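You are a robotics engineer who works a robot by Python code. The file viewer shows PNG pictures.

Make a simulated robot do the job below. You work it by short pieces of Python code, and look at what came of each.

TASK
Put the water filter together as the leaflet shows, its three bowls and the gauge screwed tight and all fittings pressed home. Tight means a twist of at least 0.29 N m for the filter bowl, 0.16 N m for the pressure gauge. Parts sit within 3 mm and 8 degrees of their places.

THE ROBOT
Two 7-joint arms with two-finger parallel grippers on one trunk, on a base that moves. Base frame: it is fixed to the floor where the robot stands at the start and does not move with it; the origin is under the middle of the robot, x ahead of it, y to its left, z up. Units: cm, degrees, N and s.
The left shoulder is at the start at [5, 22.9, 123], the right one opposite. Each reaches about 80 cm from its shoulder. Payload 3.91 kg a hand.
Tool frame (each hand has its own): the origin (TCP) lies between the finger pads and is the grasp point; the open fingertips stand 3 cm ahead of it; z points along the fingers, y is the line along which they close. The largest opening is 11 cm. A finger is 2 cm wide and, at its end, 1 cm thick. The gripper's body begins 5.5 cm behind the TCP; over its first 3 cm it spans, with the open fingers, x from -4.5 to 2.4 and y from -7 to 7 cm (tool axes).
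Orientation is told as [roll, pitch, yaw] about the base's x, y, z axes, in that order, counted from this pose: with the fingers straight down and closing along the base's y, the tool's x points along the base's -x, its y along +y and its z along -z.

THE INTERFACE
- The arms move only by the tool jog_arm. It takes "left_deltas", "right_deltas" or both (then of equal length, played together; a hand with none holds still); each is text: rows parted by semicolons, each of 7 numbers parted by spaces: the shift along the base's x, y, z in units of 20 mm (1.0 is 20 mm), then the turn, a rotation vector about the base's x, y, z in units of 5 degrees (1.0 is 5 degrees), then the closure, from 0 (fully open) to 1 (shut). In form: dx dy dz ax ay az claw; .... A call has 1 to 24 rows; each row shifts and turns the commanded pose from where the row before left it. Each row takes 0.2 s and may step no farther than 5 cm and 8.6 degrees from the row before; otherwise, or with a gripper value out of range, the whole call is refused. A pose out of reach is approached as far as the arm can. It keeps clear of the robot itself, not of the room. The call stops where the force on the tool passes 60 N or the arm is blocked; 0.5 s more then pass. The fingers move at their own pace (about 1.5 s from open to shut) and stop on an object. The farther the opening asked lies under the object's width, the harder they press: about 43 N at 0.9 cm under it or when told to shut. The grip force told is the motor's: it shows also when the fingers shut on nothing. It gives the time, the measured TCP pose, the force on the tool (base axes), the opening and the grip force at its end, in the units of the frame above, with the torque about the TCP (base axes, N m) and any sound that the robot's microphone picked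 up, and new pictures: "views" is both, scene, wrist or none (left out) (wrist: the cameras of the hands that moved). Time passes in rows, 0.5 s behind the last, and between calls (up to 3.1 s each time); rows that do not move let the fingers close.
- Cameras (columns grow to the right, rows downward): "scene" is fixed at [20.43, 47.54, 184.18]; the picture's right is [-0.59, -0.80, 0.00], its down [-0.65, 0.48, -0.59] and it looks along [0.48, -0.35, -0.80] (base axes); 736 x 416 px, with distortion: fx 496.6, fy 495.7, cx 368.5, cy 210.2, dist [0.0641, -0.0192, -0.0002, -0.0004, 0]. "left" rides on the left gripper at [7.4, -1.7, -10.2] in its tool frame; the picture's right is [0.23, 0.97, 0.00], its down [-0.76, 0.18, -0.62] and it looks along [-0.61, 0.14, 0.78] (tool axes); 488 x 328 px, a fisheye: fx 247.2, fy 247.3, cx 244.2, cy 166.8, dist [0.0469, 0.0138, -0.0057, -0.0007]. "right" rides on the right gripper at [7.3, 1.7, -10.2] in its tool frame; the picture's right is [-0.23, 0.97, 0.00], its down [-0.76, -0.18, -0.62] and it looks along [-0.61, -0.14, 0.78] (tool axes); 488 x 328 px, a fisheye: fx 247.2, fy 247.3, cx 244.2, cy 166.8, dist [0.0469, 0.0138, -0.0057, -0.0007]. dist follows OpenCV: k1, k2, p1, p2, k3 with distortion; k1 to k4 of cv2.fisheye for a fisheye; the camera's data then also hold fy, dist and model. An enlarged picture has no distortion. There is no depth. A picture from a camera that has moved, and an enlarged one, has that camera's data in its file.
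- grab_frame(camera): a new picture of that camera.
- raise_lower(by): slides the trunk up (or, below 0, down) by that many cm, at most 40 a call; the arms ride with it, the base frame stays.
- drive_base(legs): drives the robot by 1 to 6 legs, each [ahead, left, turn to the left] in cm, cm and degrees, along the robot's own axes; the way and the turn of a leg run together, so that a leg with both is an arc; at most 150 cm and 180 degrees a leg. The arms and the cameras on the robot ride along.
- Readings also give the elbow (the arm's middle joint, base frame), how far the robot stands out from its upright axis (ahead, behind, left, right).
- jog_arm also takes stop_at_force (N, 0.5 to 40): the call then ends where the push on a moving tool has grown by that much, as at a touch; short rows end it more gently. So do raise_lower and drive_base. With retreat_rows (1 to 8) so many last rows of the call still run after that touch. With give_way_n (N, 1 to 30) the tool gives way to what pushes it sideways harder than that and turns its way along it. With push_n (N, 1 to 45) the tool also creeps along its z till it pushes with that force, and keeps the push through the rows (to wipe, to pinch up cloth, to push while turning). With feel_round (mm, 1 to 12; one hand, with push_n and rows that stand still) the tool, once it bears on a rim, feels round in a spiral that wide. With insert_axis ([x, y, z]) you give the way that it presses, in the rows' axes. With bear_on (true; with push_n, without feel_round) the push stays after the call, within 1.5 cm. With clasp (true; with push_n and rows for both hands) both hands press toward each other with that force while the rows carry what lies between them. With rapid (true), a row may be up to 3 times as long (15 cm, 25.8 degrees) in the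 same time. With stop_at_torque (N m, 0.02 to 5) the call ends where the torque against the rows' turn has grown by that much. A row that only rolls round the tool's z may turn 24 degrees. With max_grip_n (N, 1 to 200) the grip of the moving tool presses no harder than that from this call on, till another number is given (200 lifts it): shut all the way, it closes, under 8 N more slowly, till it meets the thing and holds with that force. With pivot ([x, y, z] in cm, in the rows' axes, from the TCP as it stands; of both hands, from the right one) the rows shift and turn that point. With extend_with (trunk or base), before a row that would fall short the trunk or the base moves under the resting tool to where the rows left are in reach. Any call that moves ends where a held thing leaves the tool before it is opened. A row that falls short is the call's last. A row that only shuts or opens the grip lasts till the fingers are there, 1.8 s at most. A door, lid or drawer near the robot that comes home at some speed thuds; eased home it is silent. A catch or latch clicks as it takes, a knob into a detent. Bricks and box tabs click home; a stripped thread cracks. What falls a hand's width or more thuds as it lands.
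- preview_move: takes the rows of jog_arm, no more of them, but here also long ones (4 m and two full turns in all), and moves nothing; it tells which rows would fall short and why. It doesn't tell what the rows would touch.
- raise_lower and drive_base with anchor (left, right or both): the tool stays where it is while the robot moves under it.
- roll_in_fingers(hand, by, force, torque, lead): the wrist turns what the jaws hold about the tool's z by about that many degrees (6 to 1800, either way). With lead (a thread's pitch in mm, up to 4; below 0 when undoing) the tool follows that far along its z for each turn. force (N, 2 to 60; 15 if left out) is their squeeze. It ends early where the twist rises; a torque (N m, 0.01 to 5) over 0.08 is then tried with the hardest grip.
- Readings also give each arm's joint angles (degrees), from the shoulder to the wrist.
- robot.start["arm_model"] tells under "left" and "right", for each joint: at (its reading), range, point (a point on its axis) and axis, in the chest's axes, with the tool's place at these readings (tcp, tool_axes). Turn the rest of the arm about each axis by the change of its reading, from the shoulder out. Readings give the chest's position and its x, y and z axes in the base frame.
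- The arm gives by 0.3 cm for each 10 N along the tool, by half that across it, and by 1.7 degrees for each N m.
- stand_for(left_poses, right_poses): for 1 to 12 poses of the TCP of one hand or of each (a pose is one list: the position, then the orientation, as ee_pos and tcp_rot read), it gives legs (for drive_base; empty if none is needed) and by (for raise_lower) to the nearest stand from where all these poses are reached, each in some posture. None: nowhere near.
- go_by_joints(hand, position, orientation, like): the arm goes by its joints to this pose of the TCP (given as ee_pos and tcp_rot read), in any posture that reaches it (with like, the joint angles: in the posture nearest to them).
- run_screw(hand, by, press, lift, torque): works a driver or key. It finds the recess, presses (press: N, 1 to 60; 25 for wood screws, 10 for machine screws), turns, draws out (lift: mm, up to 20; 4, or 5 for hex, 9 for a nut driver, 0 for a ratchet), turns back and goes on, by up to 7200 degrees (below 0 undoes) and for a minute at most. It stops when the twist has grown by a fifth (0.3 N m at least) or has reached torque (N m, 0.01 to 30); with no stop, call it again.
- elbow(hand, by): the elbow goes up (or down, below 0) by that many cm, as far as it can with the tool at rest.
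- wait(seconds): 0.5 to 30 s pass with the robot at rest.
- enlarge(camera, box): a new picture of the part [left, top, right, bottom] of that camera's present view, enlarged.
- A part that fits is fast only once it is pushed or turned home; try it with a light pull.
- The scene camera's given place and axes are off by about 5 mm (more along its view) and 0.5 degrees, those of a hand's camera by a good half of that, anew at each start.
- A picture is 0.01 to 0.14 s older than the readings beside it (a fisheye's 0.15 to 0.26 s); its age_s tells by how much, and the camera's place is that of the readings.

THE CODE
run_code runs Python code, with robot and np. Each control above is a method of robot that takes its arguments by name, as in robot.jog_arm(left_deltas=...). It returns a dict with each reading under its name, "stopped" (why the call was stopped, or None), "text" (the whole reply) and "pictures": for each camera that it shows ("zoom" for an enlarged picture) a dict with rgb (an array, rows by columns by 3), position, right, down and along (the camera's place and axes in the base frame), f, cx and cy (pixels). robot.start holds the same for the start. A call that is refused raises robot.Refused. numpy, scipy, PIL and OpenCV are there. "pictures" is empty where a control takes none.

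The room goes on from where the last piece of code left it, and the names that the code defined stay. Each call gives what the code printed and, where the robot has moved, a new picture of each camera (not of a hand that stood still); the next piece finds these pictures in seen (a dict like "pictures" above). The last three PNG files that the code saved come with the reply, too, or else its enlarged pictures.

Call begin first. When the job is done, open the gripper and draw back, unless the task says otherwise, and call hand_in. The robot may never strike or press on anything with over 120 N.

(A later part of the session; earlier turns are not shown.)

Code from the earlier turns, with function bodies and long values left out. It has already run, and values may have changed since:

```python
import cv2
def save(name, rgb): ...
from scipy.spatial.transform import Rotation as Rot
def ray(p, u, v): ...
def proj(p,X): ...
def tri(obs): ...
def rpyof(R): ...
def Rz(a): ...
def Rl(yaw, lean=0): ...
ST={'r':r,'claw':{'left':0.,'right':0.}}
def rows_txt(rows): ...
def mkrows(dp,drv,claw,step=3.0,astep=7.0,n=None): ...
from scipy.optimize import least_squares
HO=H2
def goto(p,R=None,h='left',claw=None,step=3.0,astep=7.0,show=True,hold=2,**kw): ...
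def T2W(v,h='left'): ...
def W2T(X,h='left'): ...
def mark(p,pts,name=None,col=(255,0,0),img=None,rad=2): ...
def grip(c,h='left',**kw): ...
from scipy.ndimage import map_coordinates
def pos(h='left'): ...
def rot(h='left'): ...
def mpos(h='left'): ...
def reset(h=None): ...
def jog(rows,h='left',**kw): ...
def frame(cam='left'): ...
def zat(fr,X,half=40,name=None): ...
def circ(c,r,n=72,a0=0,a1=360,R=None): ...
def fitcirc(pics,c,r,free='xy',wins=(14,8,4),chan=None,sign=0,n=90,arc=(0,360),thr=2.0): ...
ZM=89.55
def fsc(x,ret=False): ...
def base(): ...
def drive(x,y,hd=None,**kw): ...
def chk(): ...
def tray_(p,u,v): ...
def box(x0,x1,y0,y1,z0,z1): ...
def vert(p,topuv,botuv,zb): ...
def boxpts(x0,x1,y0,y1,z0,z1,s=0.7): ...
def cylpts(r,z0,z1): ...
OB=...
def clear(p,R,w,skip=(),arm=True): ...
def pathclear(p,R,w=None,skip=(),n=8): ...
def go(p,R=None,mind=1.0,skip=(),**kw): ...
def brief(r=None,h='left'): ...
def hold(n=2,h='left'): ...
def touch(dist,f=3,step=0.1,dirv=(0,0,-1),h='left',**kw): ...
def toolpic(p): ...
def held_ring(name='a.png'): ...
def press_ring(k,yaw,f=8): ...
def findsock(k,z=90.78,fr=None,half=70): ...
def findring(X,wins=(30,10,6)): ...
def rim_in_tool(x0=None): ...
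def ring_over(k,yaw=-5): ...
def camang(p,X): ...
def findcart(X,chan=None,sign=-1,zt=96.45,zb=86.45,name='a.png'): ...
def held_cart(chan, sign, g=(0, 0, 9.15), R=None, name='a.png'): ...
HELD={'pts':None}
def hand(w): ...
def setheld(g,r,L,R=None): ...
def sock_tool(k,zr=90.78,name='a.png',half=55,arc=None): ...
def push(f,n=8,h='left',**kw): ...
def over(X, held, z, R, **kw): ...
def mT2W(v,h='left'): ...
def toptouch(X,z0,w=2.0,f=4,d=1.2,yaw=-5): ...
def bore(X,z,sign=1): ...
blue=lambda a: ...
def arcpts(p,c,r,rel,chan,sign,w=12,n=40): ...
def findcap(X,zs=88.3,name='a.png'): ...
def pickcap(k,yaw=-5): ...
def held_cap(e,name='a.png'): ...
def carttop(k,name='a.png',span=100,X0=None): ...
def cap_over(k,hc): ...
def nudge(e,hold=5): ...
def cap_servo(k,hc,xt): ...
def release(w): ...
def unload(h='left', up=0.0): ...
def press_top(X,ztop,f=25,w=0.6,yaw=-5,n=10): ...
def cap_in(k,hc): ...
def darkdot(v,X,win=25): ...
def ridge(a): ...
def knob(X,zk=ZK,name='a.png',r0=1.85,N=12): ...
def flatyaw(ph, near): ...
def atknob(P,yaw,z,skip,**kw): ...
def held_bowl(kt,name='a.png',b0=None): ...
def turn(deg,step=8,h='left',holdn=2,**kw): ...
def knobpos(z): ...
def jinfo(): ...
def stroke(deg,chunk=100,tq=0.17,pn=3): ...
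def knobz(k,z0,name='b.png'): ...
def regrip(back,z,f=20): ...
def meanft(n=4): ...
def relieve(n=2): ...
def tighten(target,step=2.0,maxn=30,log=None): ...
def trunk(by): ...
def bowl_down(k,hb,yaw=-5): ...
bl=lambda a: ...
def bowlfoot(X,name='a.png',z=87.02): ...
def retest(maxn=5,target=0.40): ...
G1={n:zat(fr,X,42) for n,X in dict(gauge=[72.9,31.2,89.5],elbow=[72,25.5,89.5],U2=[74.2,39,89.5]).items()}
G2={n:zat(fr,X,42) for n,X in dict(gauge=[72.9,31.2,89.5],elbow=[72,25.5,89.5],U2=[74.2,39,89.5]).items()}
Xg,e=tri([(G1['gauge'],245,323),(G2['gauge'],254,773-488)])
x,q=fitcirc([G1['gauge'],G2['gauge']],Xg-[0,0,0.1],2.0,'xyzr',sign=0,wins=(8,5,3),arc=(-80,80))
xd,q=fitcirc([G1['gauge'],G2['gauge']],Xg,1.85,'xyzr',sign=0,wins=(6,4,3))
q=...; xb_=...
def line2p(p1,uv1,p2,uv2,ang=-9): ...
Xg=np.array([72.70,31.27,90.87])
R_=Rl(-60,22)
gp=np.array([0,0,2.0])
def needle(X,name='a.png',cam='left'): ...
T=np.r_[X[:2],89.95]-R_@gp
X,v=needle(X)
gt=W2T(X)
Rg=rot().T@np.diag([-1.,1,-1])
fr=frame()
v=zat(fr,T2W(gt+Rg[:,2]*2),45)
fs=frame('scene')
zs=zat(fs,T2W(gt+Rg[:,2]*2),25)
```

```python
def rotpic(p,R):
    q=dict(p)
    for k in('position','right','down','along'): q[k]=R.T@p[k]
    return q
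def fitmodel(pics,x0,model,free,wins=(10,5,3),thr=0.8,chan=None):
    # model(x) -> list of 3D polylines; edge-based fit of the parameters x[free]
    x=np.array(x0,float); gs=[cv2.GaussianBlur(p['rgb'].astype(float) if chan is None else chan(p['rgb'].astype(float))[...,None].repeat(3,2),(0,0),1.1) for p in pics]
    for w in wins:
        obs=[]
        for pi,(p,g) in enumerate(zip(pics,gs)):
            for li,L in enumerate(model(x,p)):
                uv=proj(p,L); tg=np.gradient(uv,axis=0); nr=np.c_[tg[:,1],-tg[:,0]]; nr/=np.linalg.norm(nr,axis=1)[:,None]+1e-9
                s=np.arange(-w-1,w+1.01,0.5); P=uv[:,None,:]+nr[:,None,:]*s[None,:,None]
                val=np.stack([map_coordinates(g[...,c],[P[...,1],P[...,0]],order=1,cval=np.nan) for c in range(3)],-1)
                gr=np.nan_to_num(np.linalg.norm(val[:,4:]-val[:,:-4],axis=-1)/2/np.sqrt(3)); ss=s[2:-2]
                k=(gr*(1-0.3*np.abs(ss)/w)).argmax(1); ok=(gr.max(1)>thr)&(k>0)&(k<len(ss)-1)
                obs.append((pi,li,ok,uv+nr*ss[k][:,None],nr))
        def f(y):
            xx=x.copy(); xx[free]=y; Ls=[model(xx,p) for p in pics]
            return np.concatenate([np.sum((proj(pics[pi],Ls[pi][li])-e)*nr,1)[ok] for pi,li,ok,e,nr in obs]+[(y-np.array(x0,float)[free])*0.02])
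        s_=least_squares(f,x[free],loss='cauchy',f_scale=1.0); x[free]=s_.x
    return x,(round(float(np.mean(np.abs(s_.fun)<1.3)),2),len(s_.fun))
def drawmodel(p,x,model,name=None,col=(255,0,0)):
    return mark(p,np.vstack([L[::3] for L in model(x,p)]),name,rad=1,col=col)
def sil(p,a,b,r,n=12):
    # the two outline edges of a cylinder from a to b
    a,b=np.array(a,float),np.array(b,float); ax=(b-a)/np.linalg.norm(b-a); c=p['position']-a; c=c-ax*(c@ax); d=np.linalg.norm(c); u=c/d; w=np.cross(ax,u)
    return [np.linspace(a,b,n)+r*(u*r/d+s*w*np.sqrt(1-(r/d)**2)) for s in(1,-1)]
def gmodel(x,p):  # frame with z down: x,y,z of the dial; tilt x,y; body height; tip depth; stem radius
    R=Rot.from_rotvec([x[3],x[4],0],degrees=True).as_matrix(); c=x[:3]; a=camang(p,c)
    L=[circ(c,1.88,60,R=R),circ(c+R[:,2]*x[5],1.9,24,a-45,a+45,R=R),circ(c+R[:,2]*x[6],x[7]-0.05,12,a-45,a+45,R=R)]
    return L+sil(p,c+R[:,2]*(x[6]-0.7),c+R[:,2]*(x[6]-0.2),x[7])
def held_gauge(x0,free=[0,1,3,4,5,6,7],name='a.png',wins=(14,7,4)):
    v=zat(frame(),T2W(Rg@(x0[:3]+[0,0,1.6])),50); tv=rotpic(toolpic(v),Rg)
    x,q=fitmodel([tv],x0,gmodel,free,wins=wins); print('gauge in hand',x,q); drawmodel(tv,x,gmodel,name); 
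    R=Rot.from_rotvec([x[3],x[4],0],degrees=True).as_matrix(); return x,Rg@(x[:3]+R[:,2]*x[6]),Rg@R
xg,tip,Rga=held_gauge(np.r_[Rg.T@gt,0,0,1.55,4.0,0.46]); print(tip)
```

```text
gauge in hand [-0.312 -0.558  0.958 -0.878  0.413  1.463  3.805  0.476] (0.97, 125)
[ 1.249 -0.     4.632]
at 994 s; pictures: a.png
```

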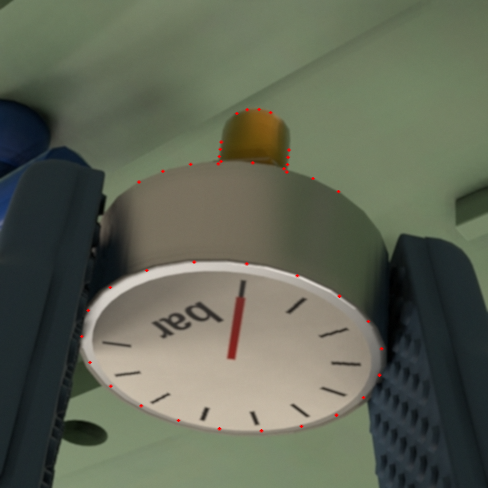

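```python
HELD['pts']=np.vstack([Rg@xg[:3]+cylpts(1.9,0,1.5)@Rga.T,Rg@xg[:3]+cylpts(0.5,1.5,3.8)@Rga.T])
def upright(R,ax):
    a=R@ax; v=np.cross(a,[0,0,-1.]); return Rot.from_rotvec(v*0.7).as_matrix()@R
def RG(yaw): return upright(Rl(yaw,22),Rga[:,2])
print(rpyof(RG(-5)))
go([64,26,106],Rl(-30,22))
go([54,0,105],RG(-5))
H=np.r_[HO['g'][:2],ZM]
go(H+[-1.4,0,3]-RG(-5)@tip,RG(-5),hold=3); jinfo(); print(ST['r']['left_elbow'])
over(H+[-1.3,0,0],tip,ZM+0.6,RG(-5),step=1,hold=4)
touch(1.2,f=3,step=0.06); hold(4); print('tip z',mT2W(tip)[2],T2W(tip)[2])
v=zat(frame(),H,35); save('a.png',v['rgb'])
```

```text
[ -0.09  -22.663  -4.966]
t 995.6 p [64.06, 25.98, 105.86] rot [-0.1, -21.8, -30.1] F [0.5, -0.2, -1.3] M [0.0, -0.02, -0.01] w 3.85 g 25.4  
Traceback (most recent call last):
  File "code121", line 8, in <module>
    go([54,0,105],RG(-5))
    ~~^^^^^^^^^^^^^^^^^^^
  File "code30", line 38, in go
    if c[0][1]<mind or 'every row' not in t: raise RuntimeError('%s %s %s'%(p,c,t))
                                             ^^^^^^^^^^^^^^^^^^^^^^^^^^^^^^^^^^^^^^
RuntimeError: [54, 0, 105] [('held-tap', 6.4), ('fing-tap', 6.9), ('fing-tap2', 7.4), ('ik', np.float64(0.17))] left hand would fall short: row 3, 4, 5, 6, 7, 8, 9, 10, 11, 12 (row 3: joint 4 at its end (1 is at the shoulder); short by 1.6 cm and 1.0 degrees; the last pose is in reach with the trunk moved by -15.0 cm; with extend_with the robot looks for a place from which the rows are in reach)
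at 996 s; pictures: scene, left
```

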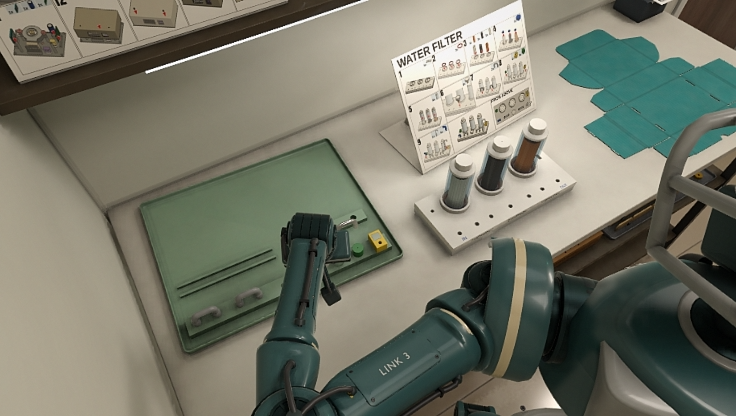

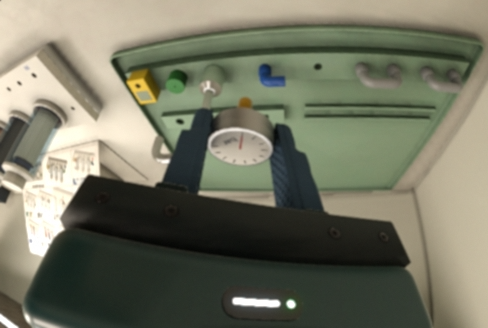

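```python
go([70,10,107],RG(-15))
go([60,-5,104],RG(-5))
H=np.r_[HO['g'][:2],ZM]
go([55,-15,100],RG(-5))
go(H+[-1.4,0,3]-RG(-5)@tip,RG(-5),hold=3); jinfo(); print(ST['r']['left_elbow'])
over(H+[-1.3,0,0],tip,ZM+0.6,RG(-5),step=1,hold=4)
touch(1.2,f=3,step=0.06); hold(4); print('tip z',mT2W(tip)[2],T2W(tip)[2])
v=zat(frame(),H,35); save('a.png',v['rgb'])
```

```text
(off the aim by [ 0.45  0.12 -0.08] )
t 997.4 p [70.45, 10.12, 106.92] rot [-0.1, -22.7, -15.1] F [0.0, 0.3, -0.7] M [-0.01, -0.03, 0.01] w 3.85 g 24.6  
t 999.4 p [59.73, -5.23, 103.96] rot [-0.5, -22.5, -4.7] F [1.0, 1.2, -0.2] M [-0.02, -0.03, 0.01] w 3.85 g 24.3  
t 1000.7 p [55.0, -15.08, 100.06] rot [0.1, -22.8, -4.9] F [-1.0, -0.4, -1.2] M [0.01, -0.01, -0.01] w 3.85 g 24.6  
t 1001.9 p [56.03, -22.67, 97.57] rot [0.1, -22.8, -5.0] F [-0.6, -0.5, -1.1] M [-0.02, 0.02, 0.02] w 3.85 g 24.3  
[73.8, 30.5, -85.2, 102.6, 55.1, -99.5, 114.6] ["left joints allow a turn about the tool's z of: [300.0, -70.0]"]
[62.53, 4.7, 115.71]
t 1003.4 p [56.34, -22.68, 94.85] rot [0.1, -22.8, -5.0] F [0.0, 0.1, -1.5] M [-0.03, 0.02, 0.02] w 3.85 g 24.2  
t 1004.9 p [56.36, -22.61, 94.68] rot [0.1, -22.8, -5.0] F [-0.3, -0.1, 0.5] M [0.0, -0.02, -0.01] w 3.85 g 24.1 STOP: stopped in row 5 (left hand): the force on the tool changed by as much as was asked; the commanded pose now lies on the row's line, as far along as th 
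tip z 89.92600371105667 89.92507868089575
at 1006 s; pictures: scene, left, a.png
```

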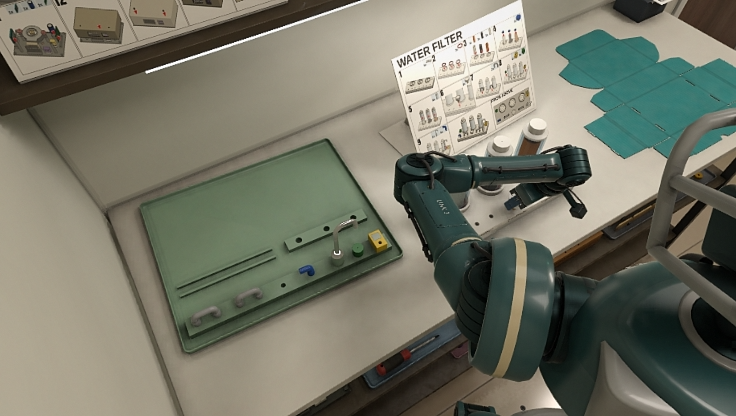

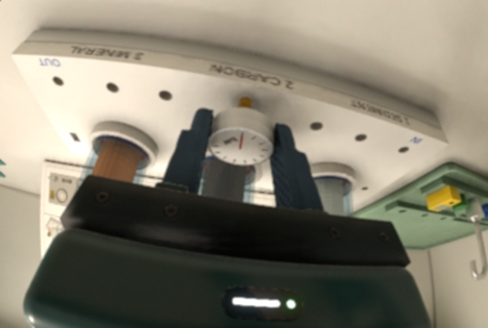

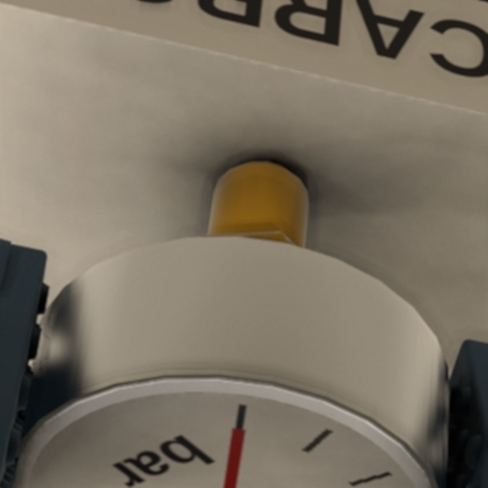

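```python
def holes(names,half=30):
    fr=frame(); out={}
    for n in names:
        X=np.r_[HO[n][:2],ZM+0.03]; zz=zat(fr,X,half); x,q=fitcirc([zz],X,0.52,'xy',sign=1,wins=(25,10,4),n=40); out[n]=x[:3]; print(n,x[:2]-X[:2],q,end='; ')
    print(); return out
dz=T2W(tip)[2]-(ZM+0.03)
cam_t=np.array([7.35,-1.7,-10.22]); rd=(tip-cam_t)/np.linalg.norm(tip-cam_t)
tip2=tip+0.21*rd; tip2=tip2+Rga[:,2]*(T2W(tip2)[2]-(ZM+0.03)); print(tip2,T2W(tip2))
hs=holes(['h3','h5','h2','h6']); Hm=(hs['h3']+hs['h5'])/2; print(Hm-T2W(tip2))
goto(pos()+[0,0,0.35],None,hold=1)
over(Hm,tip2,ZM+0.35,RG(-5),step=0.6,hold=6)
hs=holes(['h3','h5']); Hm=(hs['h3']+hs['h5'])/2; print(Hm-T2W(tip2))
v=zat(frame(),H,30); mark(v,np.vstack([circ(Hm,0.52,16),circ(np.r_[T2W(tip2)[:2],ZM+0.03],0.03,4)]),'a.png',rad=1)
```

```text
[1.255 0.022 5.027] [ 57.131 -22.642  89.58 ]
h3 [-0.079 -0.1  ] (1.0, 40); h5 [-0.065  0.04 ] (1.0, 40); h2 [-0.08  -0.154] (1.0, 40); h6 [-0.064  0.081] (1.0, 40); 
[ 1.096 -0.019 -0.   ]
t 1006.5 p [56.19, -22.76, 95.11] rot [0.2, -22.8, -5.0] F [0.5, -0.6, -0.1] M [0.01, 0.01, 0.01] w 3.85 g 24.7  
t 1008.2 p [57.3, -22.45, 95.15] rot [0.1, -22.8, -5.0] F [0.0, -0.1, -0.4] M [-0.01, 0.01, -0.02] w 3.85 g 24.9  
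h3 [-0.013 -0.159] (1.0, 40); h5 [-0.    -0.037] (1.0, 40); 
[ 0.124 -0.1   -0.353]
at 1008 s; pictures: scene, left, a.png
```

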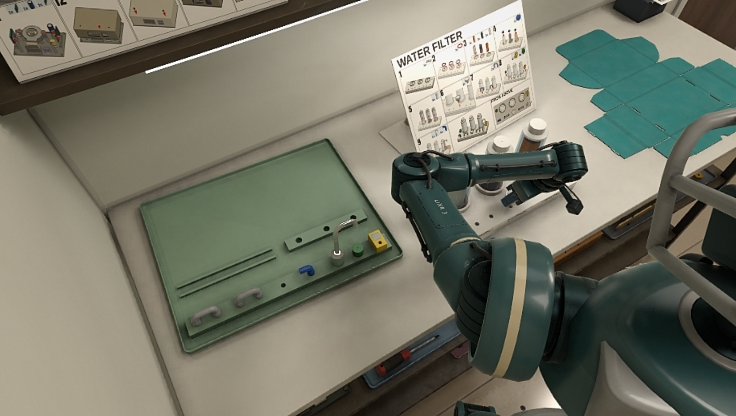

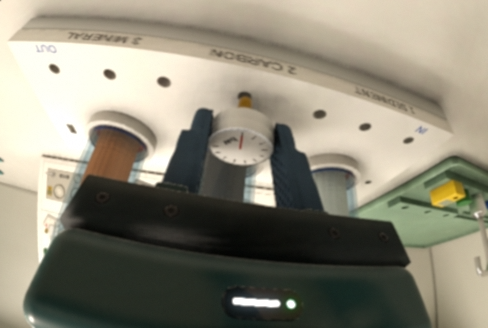

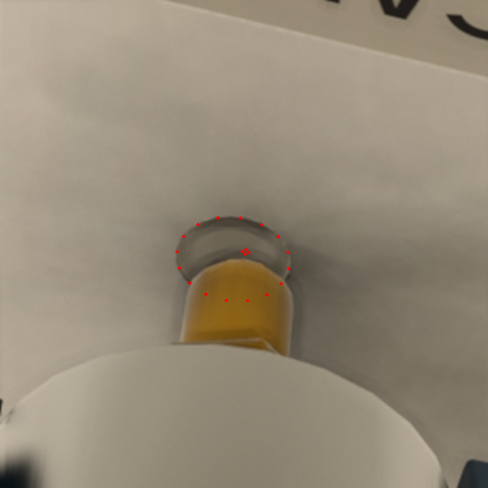

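```python
def hole_servo(names,tipv,tol=0.06,n=4,fn=None):
    for i in range(n):
        hs=holes(names); Hm=np.mean([hs[k] for k in names],0) if fn is None else fn(hs); e=Hm-T2W(tipv); print('err',e)
        if np.linalg.norm(e[:2])<tol: break
        nudge([e[0]*0.75,e[1]*0.75,0])
    return Hm
Hm=hole_servo(['h3','h5'],tip2)
touch(1.6,f=4,step=0.07); hold(3); brief(); print('tip z',mT2W(tip2)[2])
v=zat(frame(),H,30); save('a.png',v['rgb'])
```

```text
h3 [-0.014 -0.159] (1.0, 40); h5 [-0.    -0.037] (1.0, 40); 
err [ 0.124 -0.1   -0.353]
h3 [-0.022 -0.089] (1.0, 40); h5 [-0.013 -0.01 ] (1.0, 40); 
err [ 0.037 -0.012 -0.364]
t 1014.1 p [57.42, -22.52, 93.83] rot [0.0, -22.5, -5.0] F [-1.3, -0.2, 0.4] M [-0.02, 0.05, 0.0] w 3.86 g 24.8 STOP: stopped in row 20 (left hand): the force on the tool changed by as much as was asked; the commanded pose now lies on the row's line, as far along as t 
t 1014.7 p [57.43, -22.52, 93.83] rot [0.0, -22.5, -5.0] F [-0.9, 1.3, -0.6] M [-0.07, 0.04, -0.03] w 3.86 g 24.0  
tip z 88.7052332594324
at 1015 s; pictures: scene, left, a.png
```

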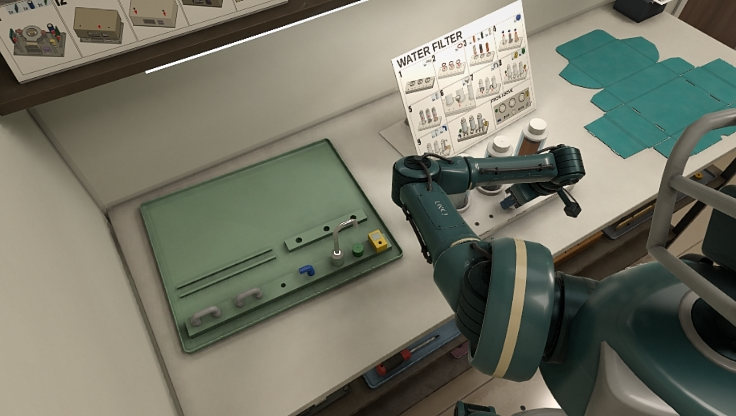

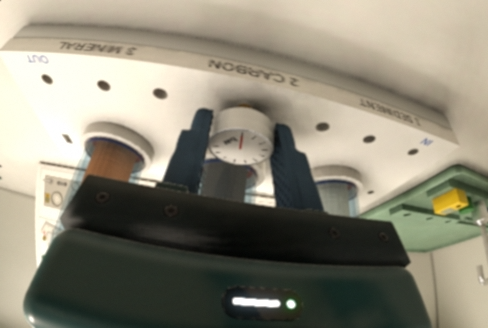

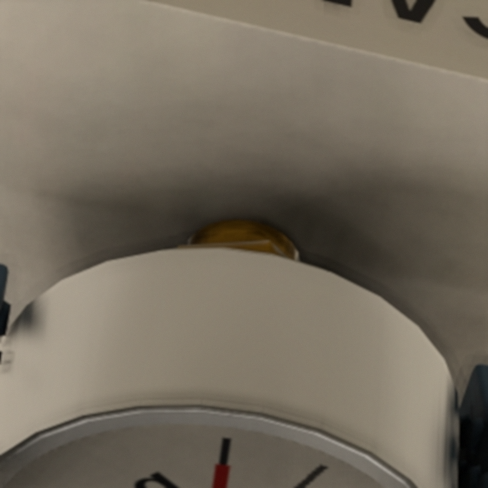

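```python
def arcrows(deg,c,step=6,dz=0,claw=None,h='left'):
    n=int(np.ceil(abs(deg)/step)); p=pos(h); rows=[]; cl=ST['claw'][h] if claw is None else claw; c=np.array([c[0],c[1],0.])
    for i in range(n):
        p2=Rz(deg/n)@(p-c)+c+[0,0,dz/n]; rows.append(list((p2-p)/2)+[0,0,deg/n/5,cl]); p=p2
    return rows
def axM(c,F=None,M=None):
    F=np.array(ST['r']['left_ft_force']) if F is None else F; M=np.array(ST['r']['left_moment']) if M is None else M
    rr=(np.array([c[0],c[1],0])-mpos())/100; return M[2]-(rr[0]*F[1]-rr[1]*F[0])
GC=mT2W(tip2)[:2]*0.5+HO['g'][:2]*0.5; print(GC,HO['g'])
for yaw in(45,-65):
    R_=Rz(yaw+5)@rot(); p_=Rz(yaw+5)@(pos()-np.r_[GC,0])+np.r_[GC,0]
    HELD['pts']=None; print(yaw,clear(p_,R_,4.8),robot.preview_move(left_deltas=rows_txt(arcrows(yaw+5,GC)))['text'])
nudge([0,0,-0.06],1)
r=jog(arcrows(-58,GC,step=5,dz=-0.02)+[[0]*6+[1]]*2,stop_at_torque=0.11); brief(); F,M=meanft(4); print(F,M,axM(GC,F,M))
v=zat(frame(),np.r_[GC,92],45); save('a.png',v['rgb'])
```

```text
[ 58.246 -22.598] [ 58.299 -22.632  89.511]
45 [('fing-s1', 0.9), ('fing-c1', 1.5), ('motor-c1', 1.8)] every row is in reach
-65 [('fing-s1', 0.8), ('fing-c1', 1.4), ('motor-c1', 1.7)] every row is in reach
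t 1018.1 p [57.85, -21.82, 93.85] rot [-0.1, -22.4, -63.0] F [1.3, 4.3, -0.8] M [0.0, 0.02, 0.02] w 3.86 g 24.5  
[ 0.7    2.675 -0.375] [0.01  0.035 0.035] 0.01895863646768211
at 1019 s; pictures: scene, left, a.png
```

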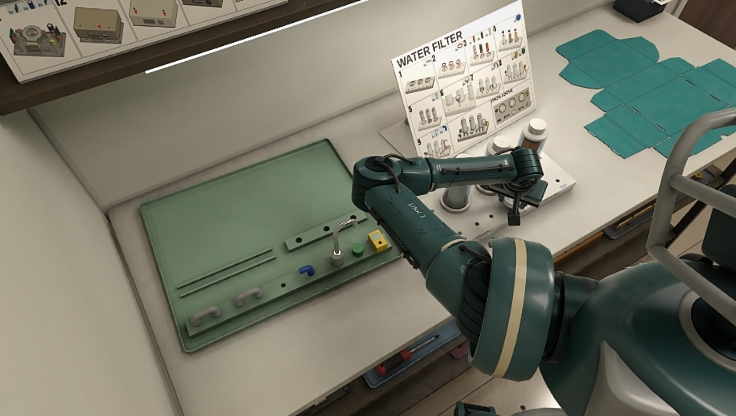

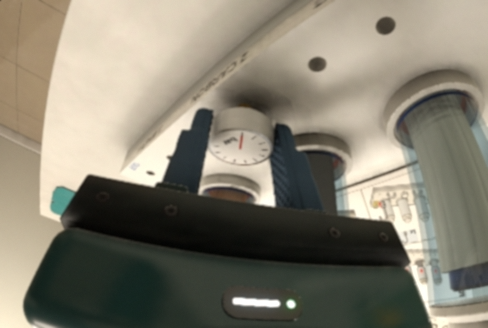

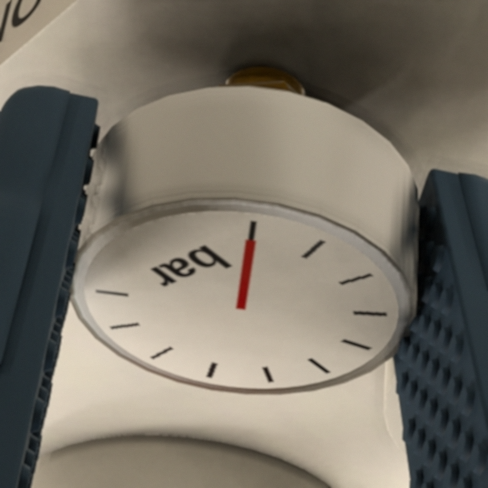

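```python
r=jog(mkrows([0,0,0.3],[0,0,0],1,step=0.06)+[[0]*6+[1]]*3,stop_at_force=4); brief()
F,M=meanft(3); print(F,pos(),mpos())
```

```text
t 1020.7 p [57.85, -21.82, 93.85] rot [-0.1, -22.4, -63.0] F [0.4, 3.9, -1.3] M [0.02, 0.04, 0.01] w 3.86 g 25.1 STOP: stopped in row 4 (left hand): the force on the tool changed by as much as was asked; the commanded pose now lies on the row's line, as far along as th 
[ 0.567  3.3   -0.7  ] [ 57.853 -21.854  93.85 ] [ 57.85 -21.82  93.85]
at 1022 s; pictures: scene
```

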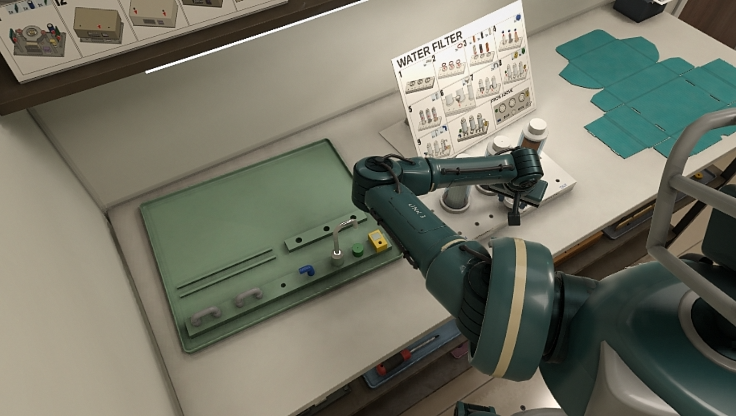

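```python
GC=np.array([58.28,-22.56]); GZ=[93.8]
def gpose(yaw): return np.r_[GC,GZ[0]]-Rz(yaw)@np.array([0.77,0,0]), Rl(yaw,22.5)
def gregrip(yaw,f=20):
    grip(1-4.8/11); reset(); y0=rpyof(rot())[2]
    goto(*gpose(y0),hold=0,show=False)
    jog(arcrows(yaw-y0,GC,step=7)+[[0]*6+[ST['claw']['left']]]*2)
    goto(*gpose(yaw),hold=3,show=False)
    grip(1.0,max_grip_n=f); hold(1)
def gstroke(deg=108):
    r=jog(arcrows(-deg,GC,step=5,dz=-0.04)+[[0]*6+[1]]*1,stop_at_torque=0.11); brief(); print('   axis twist',round(axM(GC),3)); return not r['stopped']
tot=58; _brief=brief
for i in range(3):
    gregrip(45); ok=gstroke(); tot+=45-ST['r']['left_tcp_rot'][2]; GZ[0]-=0.04; print('total',tot)
    if not ok: break
v=zat(frame(),np.r_[GC,92],45); save('a.png',v['rgb'])
```

```text
t 1022.4 p [57.8, -21.91, 93.84] rot [-0.1, -22.4, -63.0] F [0.5, -0.7, -1.3] M [0.0, -0.03, -0.02] w 4.75 g 0.0  
t 1028.8 p [57.83, -23.22, 93.79] rot [0.0, -22.4, 45.3] F [2.4, -1.7, 0.5] M [0.03, 0.05, -0.01] w 3.85 g 20.7  
t 1033.8 p [57.98, -21.98, 93.75] rot [0.2, -23.1, -62.8] F [3.5, -3.0, 0.5] M [0.07, 0.03, 0.05] w 3.85 g 20.8  
   axis twist 0.039
total 165.8
t 1035.0 p [57.98, -21.99, 93.74] rot [0.0, -22.9, -62.8] F [-0.5, -0.5, -0.5] M [0.0, 0.02, 0.05] w 4.83 g 0.0  
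t 1041.5 p [57.76, -23.25, 93.79] rot [-0.1, -22.3, 44.8] F [1.7, -1.9, 0.7] M [-0.1, -0.12, -0.02] w 3.88 g 16.3  
t 1046.8 p [58.04, -21.91, 93.79] rot [0.0, -22.7, -63.0] F [2.3, -7.8, -0.5] M [-0.16, 0.11, 0.01] w 3.87 g 21.4  
   axis twist 0.014
total 273.8
t 1048.5 p [58.04, -21.92, 93.79] rot [-0.1, -22.7, -63.0] F [-0.4, -0.4, -0.1] M [0.03, 0.02, 0.01] w 4.76 g 0.0  
t 1054.7 p [57.65, -23.27, 93.79] rot [-0.1, -22.4, 45.3] F [2.7, -3.0, 0.0] M [0.05, -0.01, -0.04] w 3.89 g 20.5  
t 1059.8 p [57.92, -21.91, 93.77] rot [-0.1, -22.8, -62.8] F [0.6, -3.0, -1.0] M [0.03, -0.03, 0.03] w 3.89 g 20.8  
   axis twist 0.037
total 381.6
at 1060 s; pictures: scene, a.png
```

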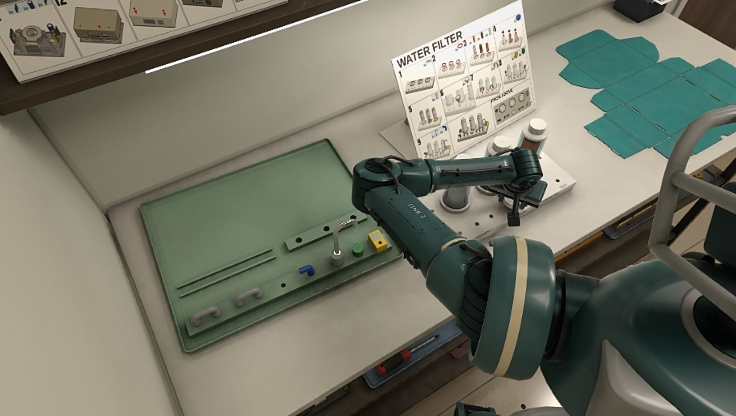

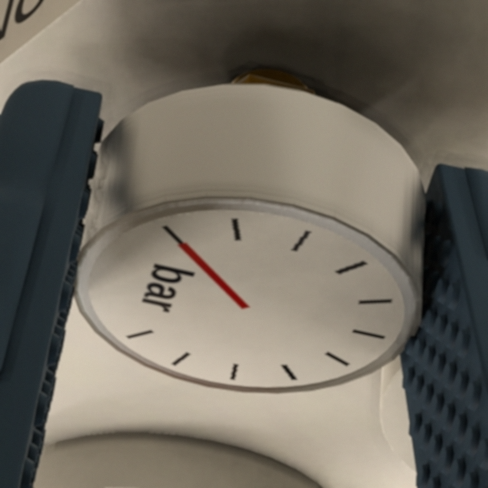

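```python
GC=np.array([58.35,-22.67])
for i in range(6):
    gregrip(45); ok=gstroke(); tot+=45-ST['r']['left_tcp_rot'][2]; GZ[0]-=0.035; print('total',tot)
    if not ok: break
v=zat(frame(),np.r_[GC,92],45); save('a.png',v['rgb'])
```

```text
t 1060.5 p [57.76, -21.78, 93.8] rot [-0.2, -22.7, -62.9] F [-0.1, -0.6, 0.0] M [0.03, 0.02, 0.0] w 4.77 g 0.1  
t 1066.8 p [57.66, -23.26, 93.69] rot [0.2, -22.6, 45.0] F [-2.7, 2.6, 1.2] M [-0.03, 0.02, 0.02] w 3.89 g 20.0  
t 1071.9 p [57.97, -22.04, 93.55] rot [0.1, -22.5, -63.1] F [-2.2, 1.9, 0.7] M [0.01, -0.02, -0.01] w 3.89 g 21.0  
   axis twist -0.003
total 489.70000000000005
t 1073.0 p [58.02, -22.19, 93.59] rot [0.0, -22.6, -63.2] F [-0.2, 0.0, -0.2] M [0.01, 0.02, 0.01] w 4.78 g 0.0  
t 1079.3 p [57.8, -23.08, 93.76] rot [0.1, -22.2, 44.9] F [0.1, 0.7, -0.4] M [-0.02, -0.03, 0.01] w 3.86 g 20.6  
t 1084.4 p [57.92, -21.99, 93.8] rot [0.2, -22.5, -63.1] F [0.3, -0.7, 1.4] M [0.05, -0.02, 0.05] w 3.86 g 20.0  
   axis twist 0.051
total 597.8000000000001
t 1085.1 p [57.91, -21.92, 93.68] rot [0.2, -22.5, -63.1] F [0.7, 0.0, -0.1] M [0.0, -0.01, -0.03] w 4.76 g 0.1  
t 1091.5 p [57.74, -23.03, 93.64] rot [-0.2, -22.4, 45.1] F [0.5, -0.9, -0.9] M [-0.03, 0.03, 0.0] w 3.86 g 20.6  
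t 1096.6 p [58.04, -22.03, 93.63] rot [-0.3, -22.2, -62.9] F [-2.2, 4.7, 0.2] M [-0.01, -0.01, 0.02] w 3.86 g 20.9  
   axis twist 0.02
total 705.7
t 1097.8 p [58.06, -22.02, 93.49] rot [-0.3, -22.2, -62.8] F [0.3, -0.4, 0.8] M [-0.02, 0.03, 0.0] w 4.81 g 0.0  
t 1104.1 p [57.71, -23.33, 93.68] rot [0.1, -22.8, 45.1] F [-1.4, 2.8, 0.2] M [-0.04, -0.01, 0.0] w 3.85 g 17.3  
t 1109.2 p [57.99, -22.06, 93.64] rot [0.1, -22.9, -63.0] F [-0.9, -3.2, -0.8] M [0.02, -0.08, -0.02] w 3.85 g 16.8  
   axis twist -0.003
total 813.7
t 1109.9 p [58.01, -21.92, 93.54] rot [0.1, -22.9, -63.0] F [-0.4, 0.4, 0.1] M [-0.02, 0.03, -0.01] w 4.75 g 0.2  
t 1116.3 p [57.83, -23.16, 93.66] rot [0.0, -22.2, 45.1] F [0.8, 0.2, -0.2] M [-0.03, -0.06, -0.01] w 3.92 g 21.1  
t 1121.4 p [58.0, -22.01, 93.59] rot [0.0, -22.3, -63.0] F [1.3, -1.5, 3.1] M [0.06, -0.02, 0.06] w 3.92 g 20.9  
   axis twist 0.057
total 921.7
t 1122.1 p [57.97, -21.98, 93.55] rot [0.0, -22.3, -63.1] F [0.1, -0.5, -0.1] M [0.01, -0.04, -0.03] w 4.78 g 0.1  
t 1128.2 p [57.81, -23.23, 93.59] rot [0.2, -23.0, 45.1] F [-1.9, 1.7, -0.5] M [-0.05, -0.07, -0.02] w 3.88 g 20.8  
t 1133.3 p [58.01, -22.02, 93.41] rot [0.1, -22.7, -63.0] F [-0.7, 1.1, 0.2] M [0.09, -0.05, 0.03] w 3.88 g 20.9  
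   axis twist 0.031
total 1029.7
at 1133 s; pictures: scene, a.png
```

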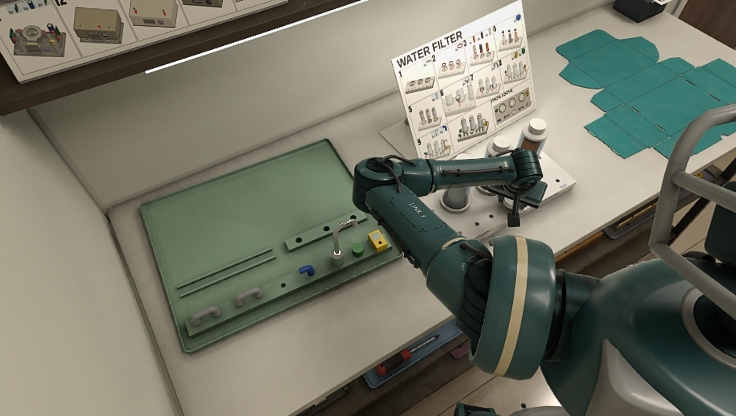

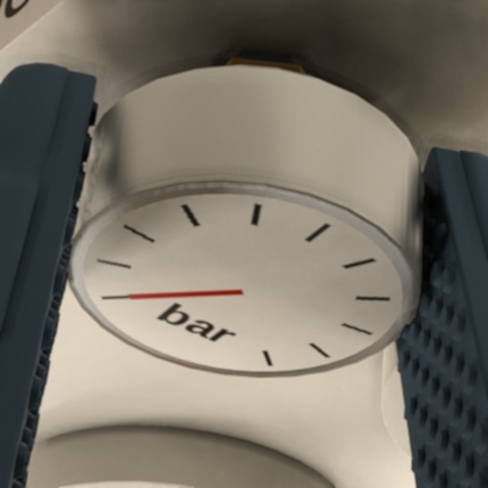

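```python
GZ[0]=93.38; GC=np.array([58.32,-22.64])
gregrip(40,f=35)
r=jog(arcrows(-70,GC,step=3,dz=-0.03),stop_at_torque=0.09); brief(); tot+=40-ST['r']['left_tcp_rot'][2]; print(tot)
F,M=meanft(3); print(F,M,axM(GC,F,M))
v=zat(frame(),np.r_[GC,92],45); save('a.png',v['rgb'])
```

```text
t 1134.1 p [58.01, -22.03, 93.43] rot [0.1, -23.0, -63.1] F [0.3, 0.9, 0.4] M [-0.01, -0.03, 0.02] w 4.82 g 0.0  
t 1140.1 p [57.65, -23.12, 93.4] rot [0.0, -22.6, 40.0] F [0.1, 1.1, 0.0] M [-0.04, 0.01, 0.05] w 3.79 g 33.4  
t 1145.6 p [57.63, -22.35, 93.43] rot [-0.2, -22.6, -30.3] F [-1.0, -2.1, -0.1] M [0.0, 0.0, 0.05] w 3.79 g 33.4  
1100.0
[-1.1   -2.4   -0.233] [0.03 0.   0.01] 0.029749999999999936
at 1147 s; pictures: scene, left, a.png
```

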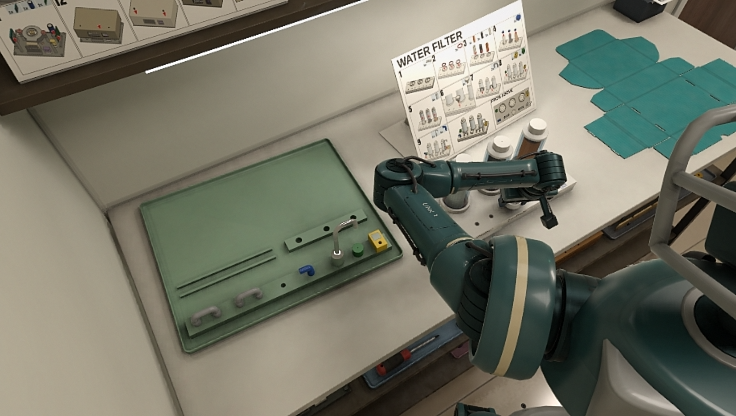

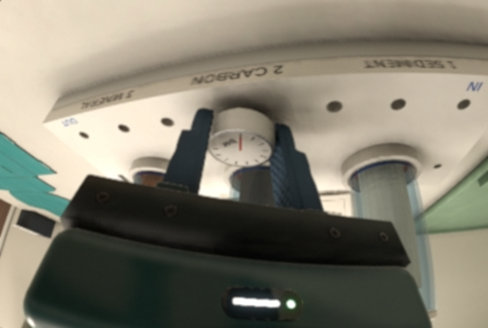

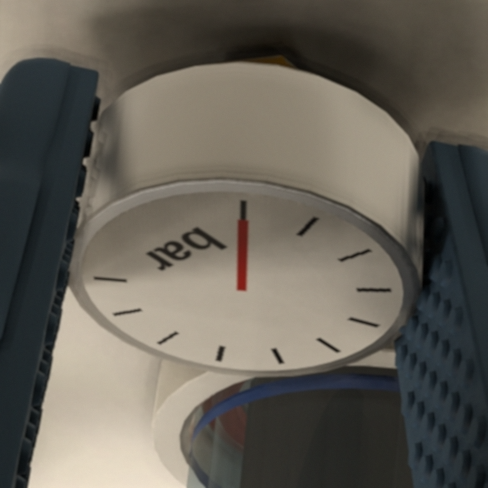

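```python
y0=ST['r']['left_tcp_rot'][2]
r=jog(arcrows(-32,GC,step=3,dz=-0.01),stop_at_torque=0.08); brief(); tot+=y0-ST['r']['left_tcp_rot'][2]; print(tot)
for i in range(4):
    if r['stopped']: break
    GZ[0]-=0.03; gregrip(45,f=35)
    for part in range(2):
        y0=ST['r']['left_tcp_rot'][2]
        r=jog(arcrows(-54,GC,step=3,dz=-0.02),stop_at_torque=0.09); brief(); tot+=y0-ST['r']['left_tcp_rot'][2]
        F,M=meanft(3); m=axM(GC,F,M); print('total',tot,'twist',m)
        if r['stopped'] or m>0.08: r={'stopped':True}; break
v=zat(frame(),np.r_[GC,92],45); save('a.png',v['rgb'])
```

```text
t 1149.1 p [57.9, -21.98, 93.39] rot [-0.2, -22.6, -62.4] F [-1.8, -3.8, -0.5] M [0.05, -0.09, 0.03] w 3.79 g 33.6  
1132.0
t 1149.8 p [58.11, -21.9, 93.42] rot [-0.2, -22.6, -62.4] F [-0.4, -0.2, -0.9] M [0.0, -0.02, 0.05] w 4.8 g 0.1  
t 1156.0 p [57.82, -23.19, 93.31] rot [0.2, -22.2, 45.0] F [1.4, -1.9, -0.3] M [-0.01, 0.04, -0.01] w 3.83 g 31.9  
t 1160.2 p [57.51, -22.6, 93.34] rot [0.0, -22.5, -8.6] F [4.1, -4.6, -0.1] M [0.05, 0.01, 0.03] w 3.83 g 32.1  
total 1185.6 twist 0.030786666666666795
t 1165.0 p [57.99, -22.11, 93.27] rot [0.0, -22.7, -62.6] F [3.2, -4.9, -0.6] M [0.04, 0.13, 0.04] w 3.83 g 32.3  
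total 1239.5 twist 0.051209999999999874
t 1167.1 p [57.98, -22.11, 93.26] rot [-0.1, -22.7, -62.7] F [0.0, -0.2, 0.5] M [-0.02, 0.02, 0.01] w 4.85 g 0.0  
t 1173.3 p [57.88, -23.23, 93.35] rot [0.1, -22.3, 44.8] F [2.5, -1.9, 0.2] M [0.06, 0.06, -0.01] w 3.86 g 34.1  
t 1177.5 p [57.54, -22.65, 93.28] rot [0.2, -22.4, -9.0] F [5.0, -0.6, -2.5] M [0.04, 0.0, 0.04] w 3.86 g 33.7  
total 1293.3 twist 0.028576666666666615
t 1182.3 p [57.93, -22.0, 93.31] rot [0.3, -22.6, -63.3] F [5.0, -3.1, 0.2] M [0.08, 0.01, 0.06] w 3.86 g 33.9  
total 1347.5 twist 0.04459333333333334
t 1184.3 p [57.92, -22.01, 93.3] rot [0.2, -22.6, -63.3] F [0.2, -0.2, 0.2] M [0.03, -0.01, 0.04] w 4.77 g 0.0  
t 1190.3 p [57.79, -23.17, 93.35] rot [-0.6, -22.5, 45.2] F [3.1, -2.0, -0.6] M [-0.07, -0.16, -0.02] w 3.87 g 33.5  
t 1194.6 p [57.58, -22.54, 93.27] rot [-0.4, -22.6, -8.6] F [0.9, -4.5, 0.1] M [-0.23, 0.19, 0.05] w 3.87 g 34.0  
total 1401.3 twist 0.039606666666666755
t 1197.4 p [57.66, -22.27, 93.54] rot [-0.4, -22.5, -26.7] F [0.6, 0.7, 0.3] M [0.01, 0.03, -0.11] w 3.87 g 33.6 STOP: stopped in row 7 (left hand): the torque grew by the amount asked; the commanded pose is now the measured one 
total 1419.3 twist -0.14013333333333333
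at 1198 s; pictures: scene, left, a.png
```

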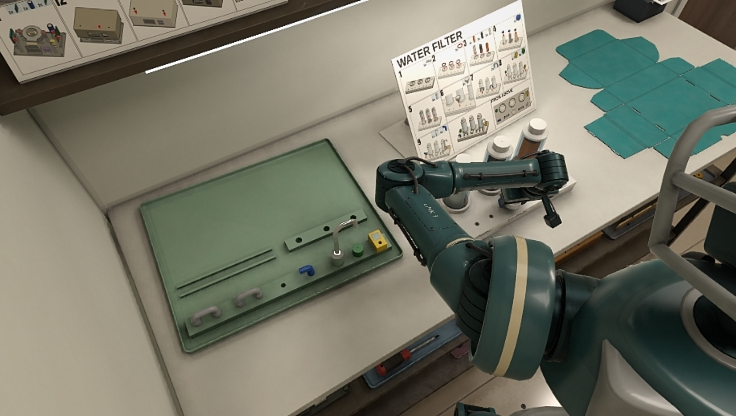

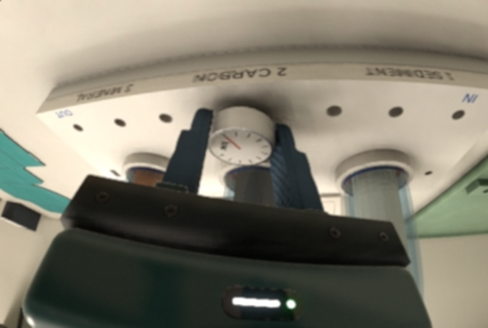

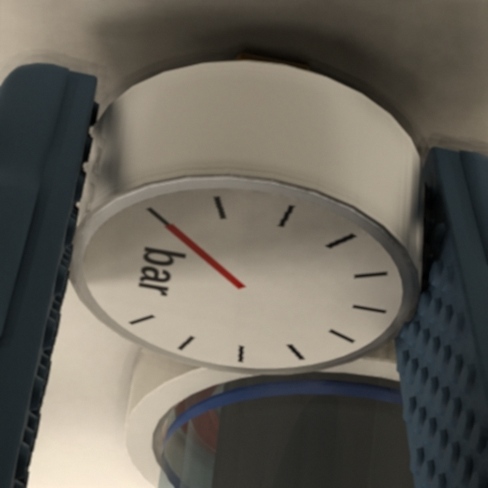

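```python
GC=np.array([58.38,-22.68])
gregrip(12,f=45); print(relieve(3))
def gtighten(target,step,maxn):
    for i in range(maxn):
        jog(arcrows(-step,GC,step=5)+[[0]*6+[1]]*2); F,M=meanft(4); m=axM(GC,F,M); print(i,'yaw',ST['r']['left_tcp_rot'][2],'twist',round(m,3),'F',F.round(1))
        if m>=target: return True
    return False
gtighten(0.18,2,16)
gtighten(0.225,1.2,10)
```

```text
t 1199.1 p [57.66, -22.29, 93.54] rot [-0.6, -22.6, -25.9] F [-0.4, -0.3, 0.5] M [-0.01, 0.01, 0.01] w 4.75 g 0.0  
t 1203.2 p [57.52, -22.85, 93.14] rot [-0.2, -22.2, 12.2] F [-0.1, 0.7, 0.7] M [-0.21, -0.14, 0.04] w 3.82 g 42.8  
(array([-0.767,  0.6  , -0.2  ]), array([-0.16, -0.11,  0.02]))
0 yaw 10.4 twist 0.145 F [1.5 2.5 0. ]
1 yaw 8.3 twist 0.15 F [ 0.2 -0.6 -0.2]
2 yaw 6.5 twist 0.157 F [ 0.5 -0.7 -0.5]
3 yaw 4.4 twist 0.202 F [ 0.1 -0.5  0.3]
0 yaw 3.3 twist 0.24 F [ 1.9 -2.9  0.1]
at 1214 s; pictures: scene, left
```

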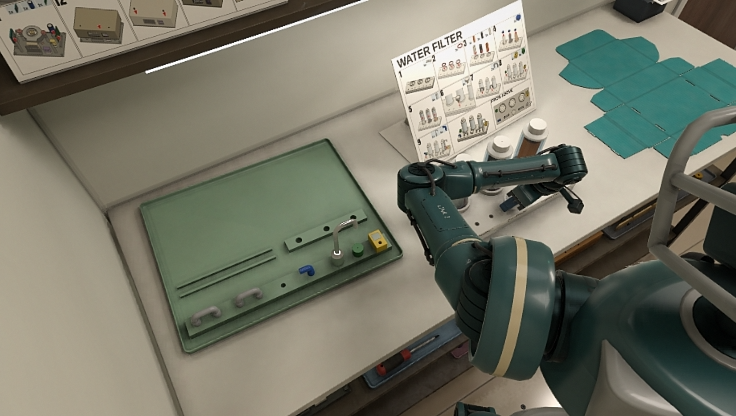

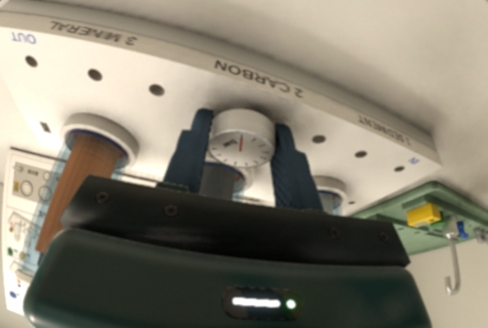

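```python
grip(1-4.8/11); hold(2); reset(); grip(1.0,max_grip_n=45); hold(2); print(relieve(2))
gtighten(0.215,0.8,4)
grip(1-5.2/11); hold(2); reset(); HELD['pts']=None
OB['gaugeM']=(58.3,-22.63,1.95,92.4)
goto(pos()-4*rot()[:,2],None,step=1.5,hold=4)
v=zat(frame(),np.r_[GC,91],45); save('a.png',v['rgb'])
```

```text
t 1214.7 p [57.46, -22.72, 93.19] rot [0.1, -22.6, 2.7] F [0.2, 0.4, -0.3] M [0.01, -0.02, -0.02] w 4.83 g 0.0  
t 1216.2 p [57.46, -22.7, 93.24] rot [-0.1, -22.5, 2.7] F [-0.1, 0.1, -0.7] M [0.02, 0.0, 0.02] w 3.8 g 43.1  
(array([-0.4  , -0.233,  0.133]), array([ 0.03 , -0.007, -0.013]))
0 yaw 2.5 twist 0.224 F [-0.6 -0.8 -0.2]
t 1220.5 p [57.46, -22.69, 93.24] rot [-0.2, -22.5, 2.0] F [-0.3, 0.7, -0.4] M [-0.02, -0.01, -0.02] w 5.21 g 0.1  
t 1222.5 p [56.02, -22.65, 97.0] rot [-0.2, -22.5, 2.0] F [0.3, 0.1, 0.5] M [0.02, -0.02, -0.02] w 5.21 g 0.1
at 1223 s; pictures: scene, left, a.png
```

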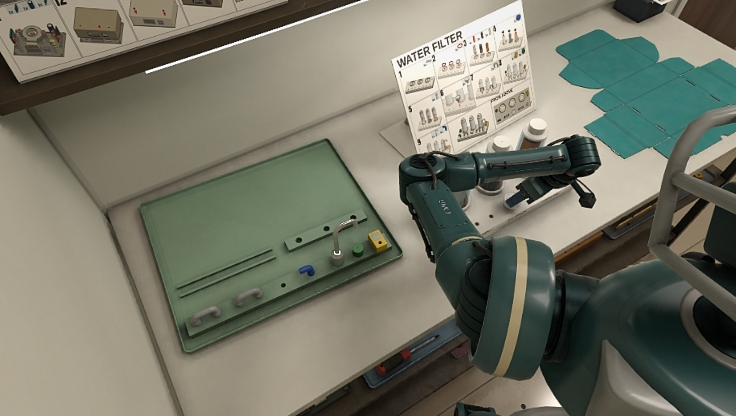

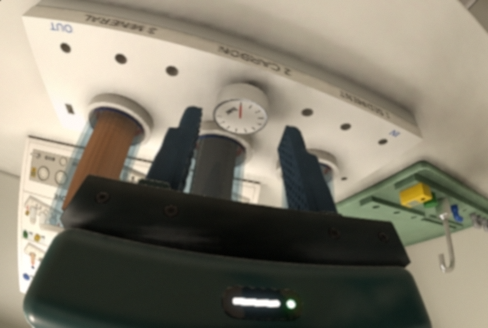

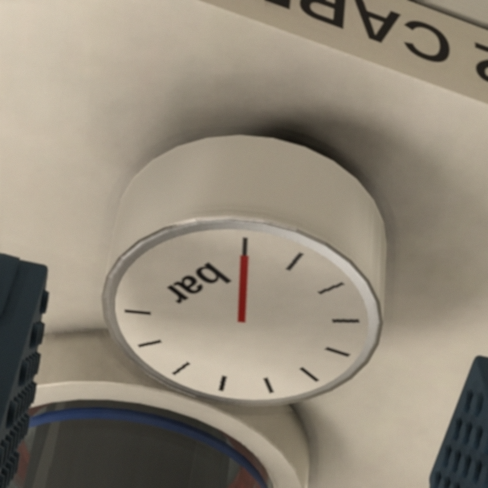

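```python
def umodel(x,p,zs=1,pegs=False):
    # x: cx,cy,z of the collars' foot, yaw of the long axis (90 = along y), collar height, tube-axis height, collar r, tube r, lean about long axis, half spacing, peg length, peg r
    d=np.array([np.cos(np.radians(x[3])),np.sin(np.radians(x[3])),0]); R=Rot.from_rotvec(d*x[8],degrees=True).as_matrix(); up=R@np.array([0,0,zs*1.]); c=x[:3]; L=[]
    for s in(1,-1):
        f=c+s*x[9]*d; a=camang(p,f)
        L+=[circ(f,x[6],12,a-60,a+60,R=R),circ(f+up*x[4],x[7]+0.02,10,a-55,a+55,R=R)]+sil(p,f+up*0.15,f+up*(x[4]-0.3),x[6],8)
        if pegs: L+=sil(p,f-up*0.5,f-up*(x[10]-0.1),x[11],8)+[circ(f-up*x[10],x[11]-0.03,10,a-50,a+50,R=R)]
    L+=sil(p,c+up*x[5]-d*0.9,c+up*x[5]+d*0.9,x[7],16)
    return L
for a,b in[((1078-976,152),(1063-976,665-488)),((1293-976,203),(1284-976,715-488))]: print(tri([(G1['U2'],*a),(G2['U2'],*b)]))
x0=np.array([73.85,38.9,88.05,81,1.3,2.7,0.7,0.52,0,2.1,1.0,0.47])
go([56,-16,101],Rl(-5,22),claw=0.4); go([61,-4,105],Rl(-9,22)); go([70,12,107],Rl(-9,22)); go([68,32,103],Rl(-9,22))
go([70.5,39.3,96],Rl(-9,22),hold=6); jinfo(); print(ST['r']['left_elbow'])
fr=frame(); U3=zat(fr,[73.9,39,89.5],50); U3b=zat(fr,[75.2,47.5,89.5],50)
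save('a.png',np.hstack([drawmodel(p,x0,umodel) for p in(G1['U2'],G2['U2'],U3)]))
```

```text
(array([73.62 , 36.635, 87.833]), [0.054059500201543965, 0.05405950020154112])
(array([74.287, 40.809, 87.899]), [0.07151325999456395, 0.07151325999457081])
t 1223.8 p [56.25, -15.93, 101.04] rot [0.3, -22.0, -5.2] F [-0.3, 0.1, 0.9] M [0.0, 0.01, 0.0] w 6.57 g 0.0  
t 1225.3 p [60.75, -4.17, 105.08] rot [0.3, -22.2, -8.9] F [-0.2, 0.9, -0.5] M [-0.01, 0.02, -0.01] w 6.57 g 0.0  
t 1227.4 p [70.06, 12.27, 106.75] rot [0.3, -22.1, -8.9] F [0.1, 1.0, -0.2] M [0.0, 0.0, 0.01] w 6.57 g 0.1  
  (off the aim by [ 0.22 -0.34 -0.26] )
t 1229.4 p [68.22, 31.66, 102.74] rot [0.2, -22.1, -8.9] F [-0.5, -0.2, 0.4] M [-0.01, -0.01, 0.0] w 6.57 g 0.0  
  (off the aim by [-0.48  0.23  0.06] )
t 1231.4 p [70.02, 39.53, 96.06] rot [-0.1, -21.8, -9.3] F [0.4, -0.4, 0.0] M [-0.01, 0.04, -0.01] w 6.57 g 0.2  
[82.1, 141.0, -106.6, 108.7, 85.5, -46.0, 9.3] ["left joints allow a turn about the tool's z of: [180.0, -160.0]"]
[35.86, 46.98, 125.2]
at 1231 s; pictures: scene, left, a.png
```

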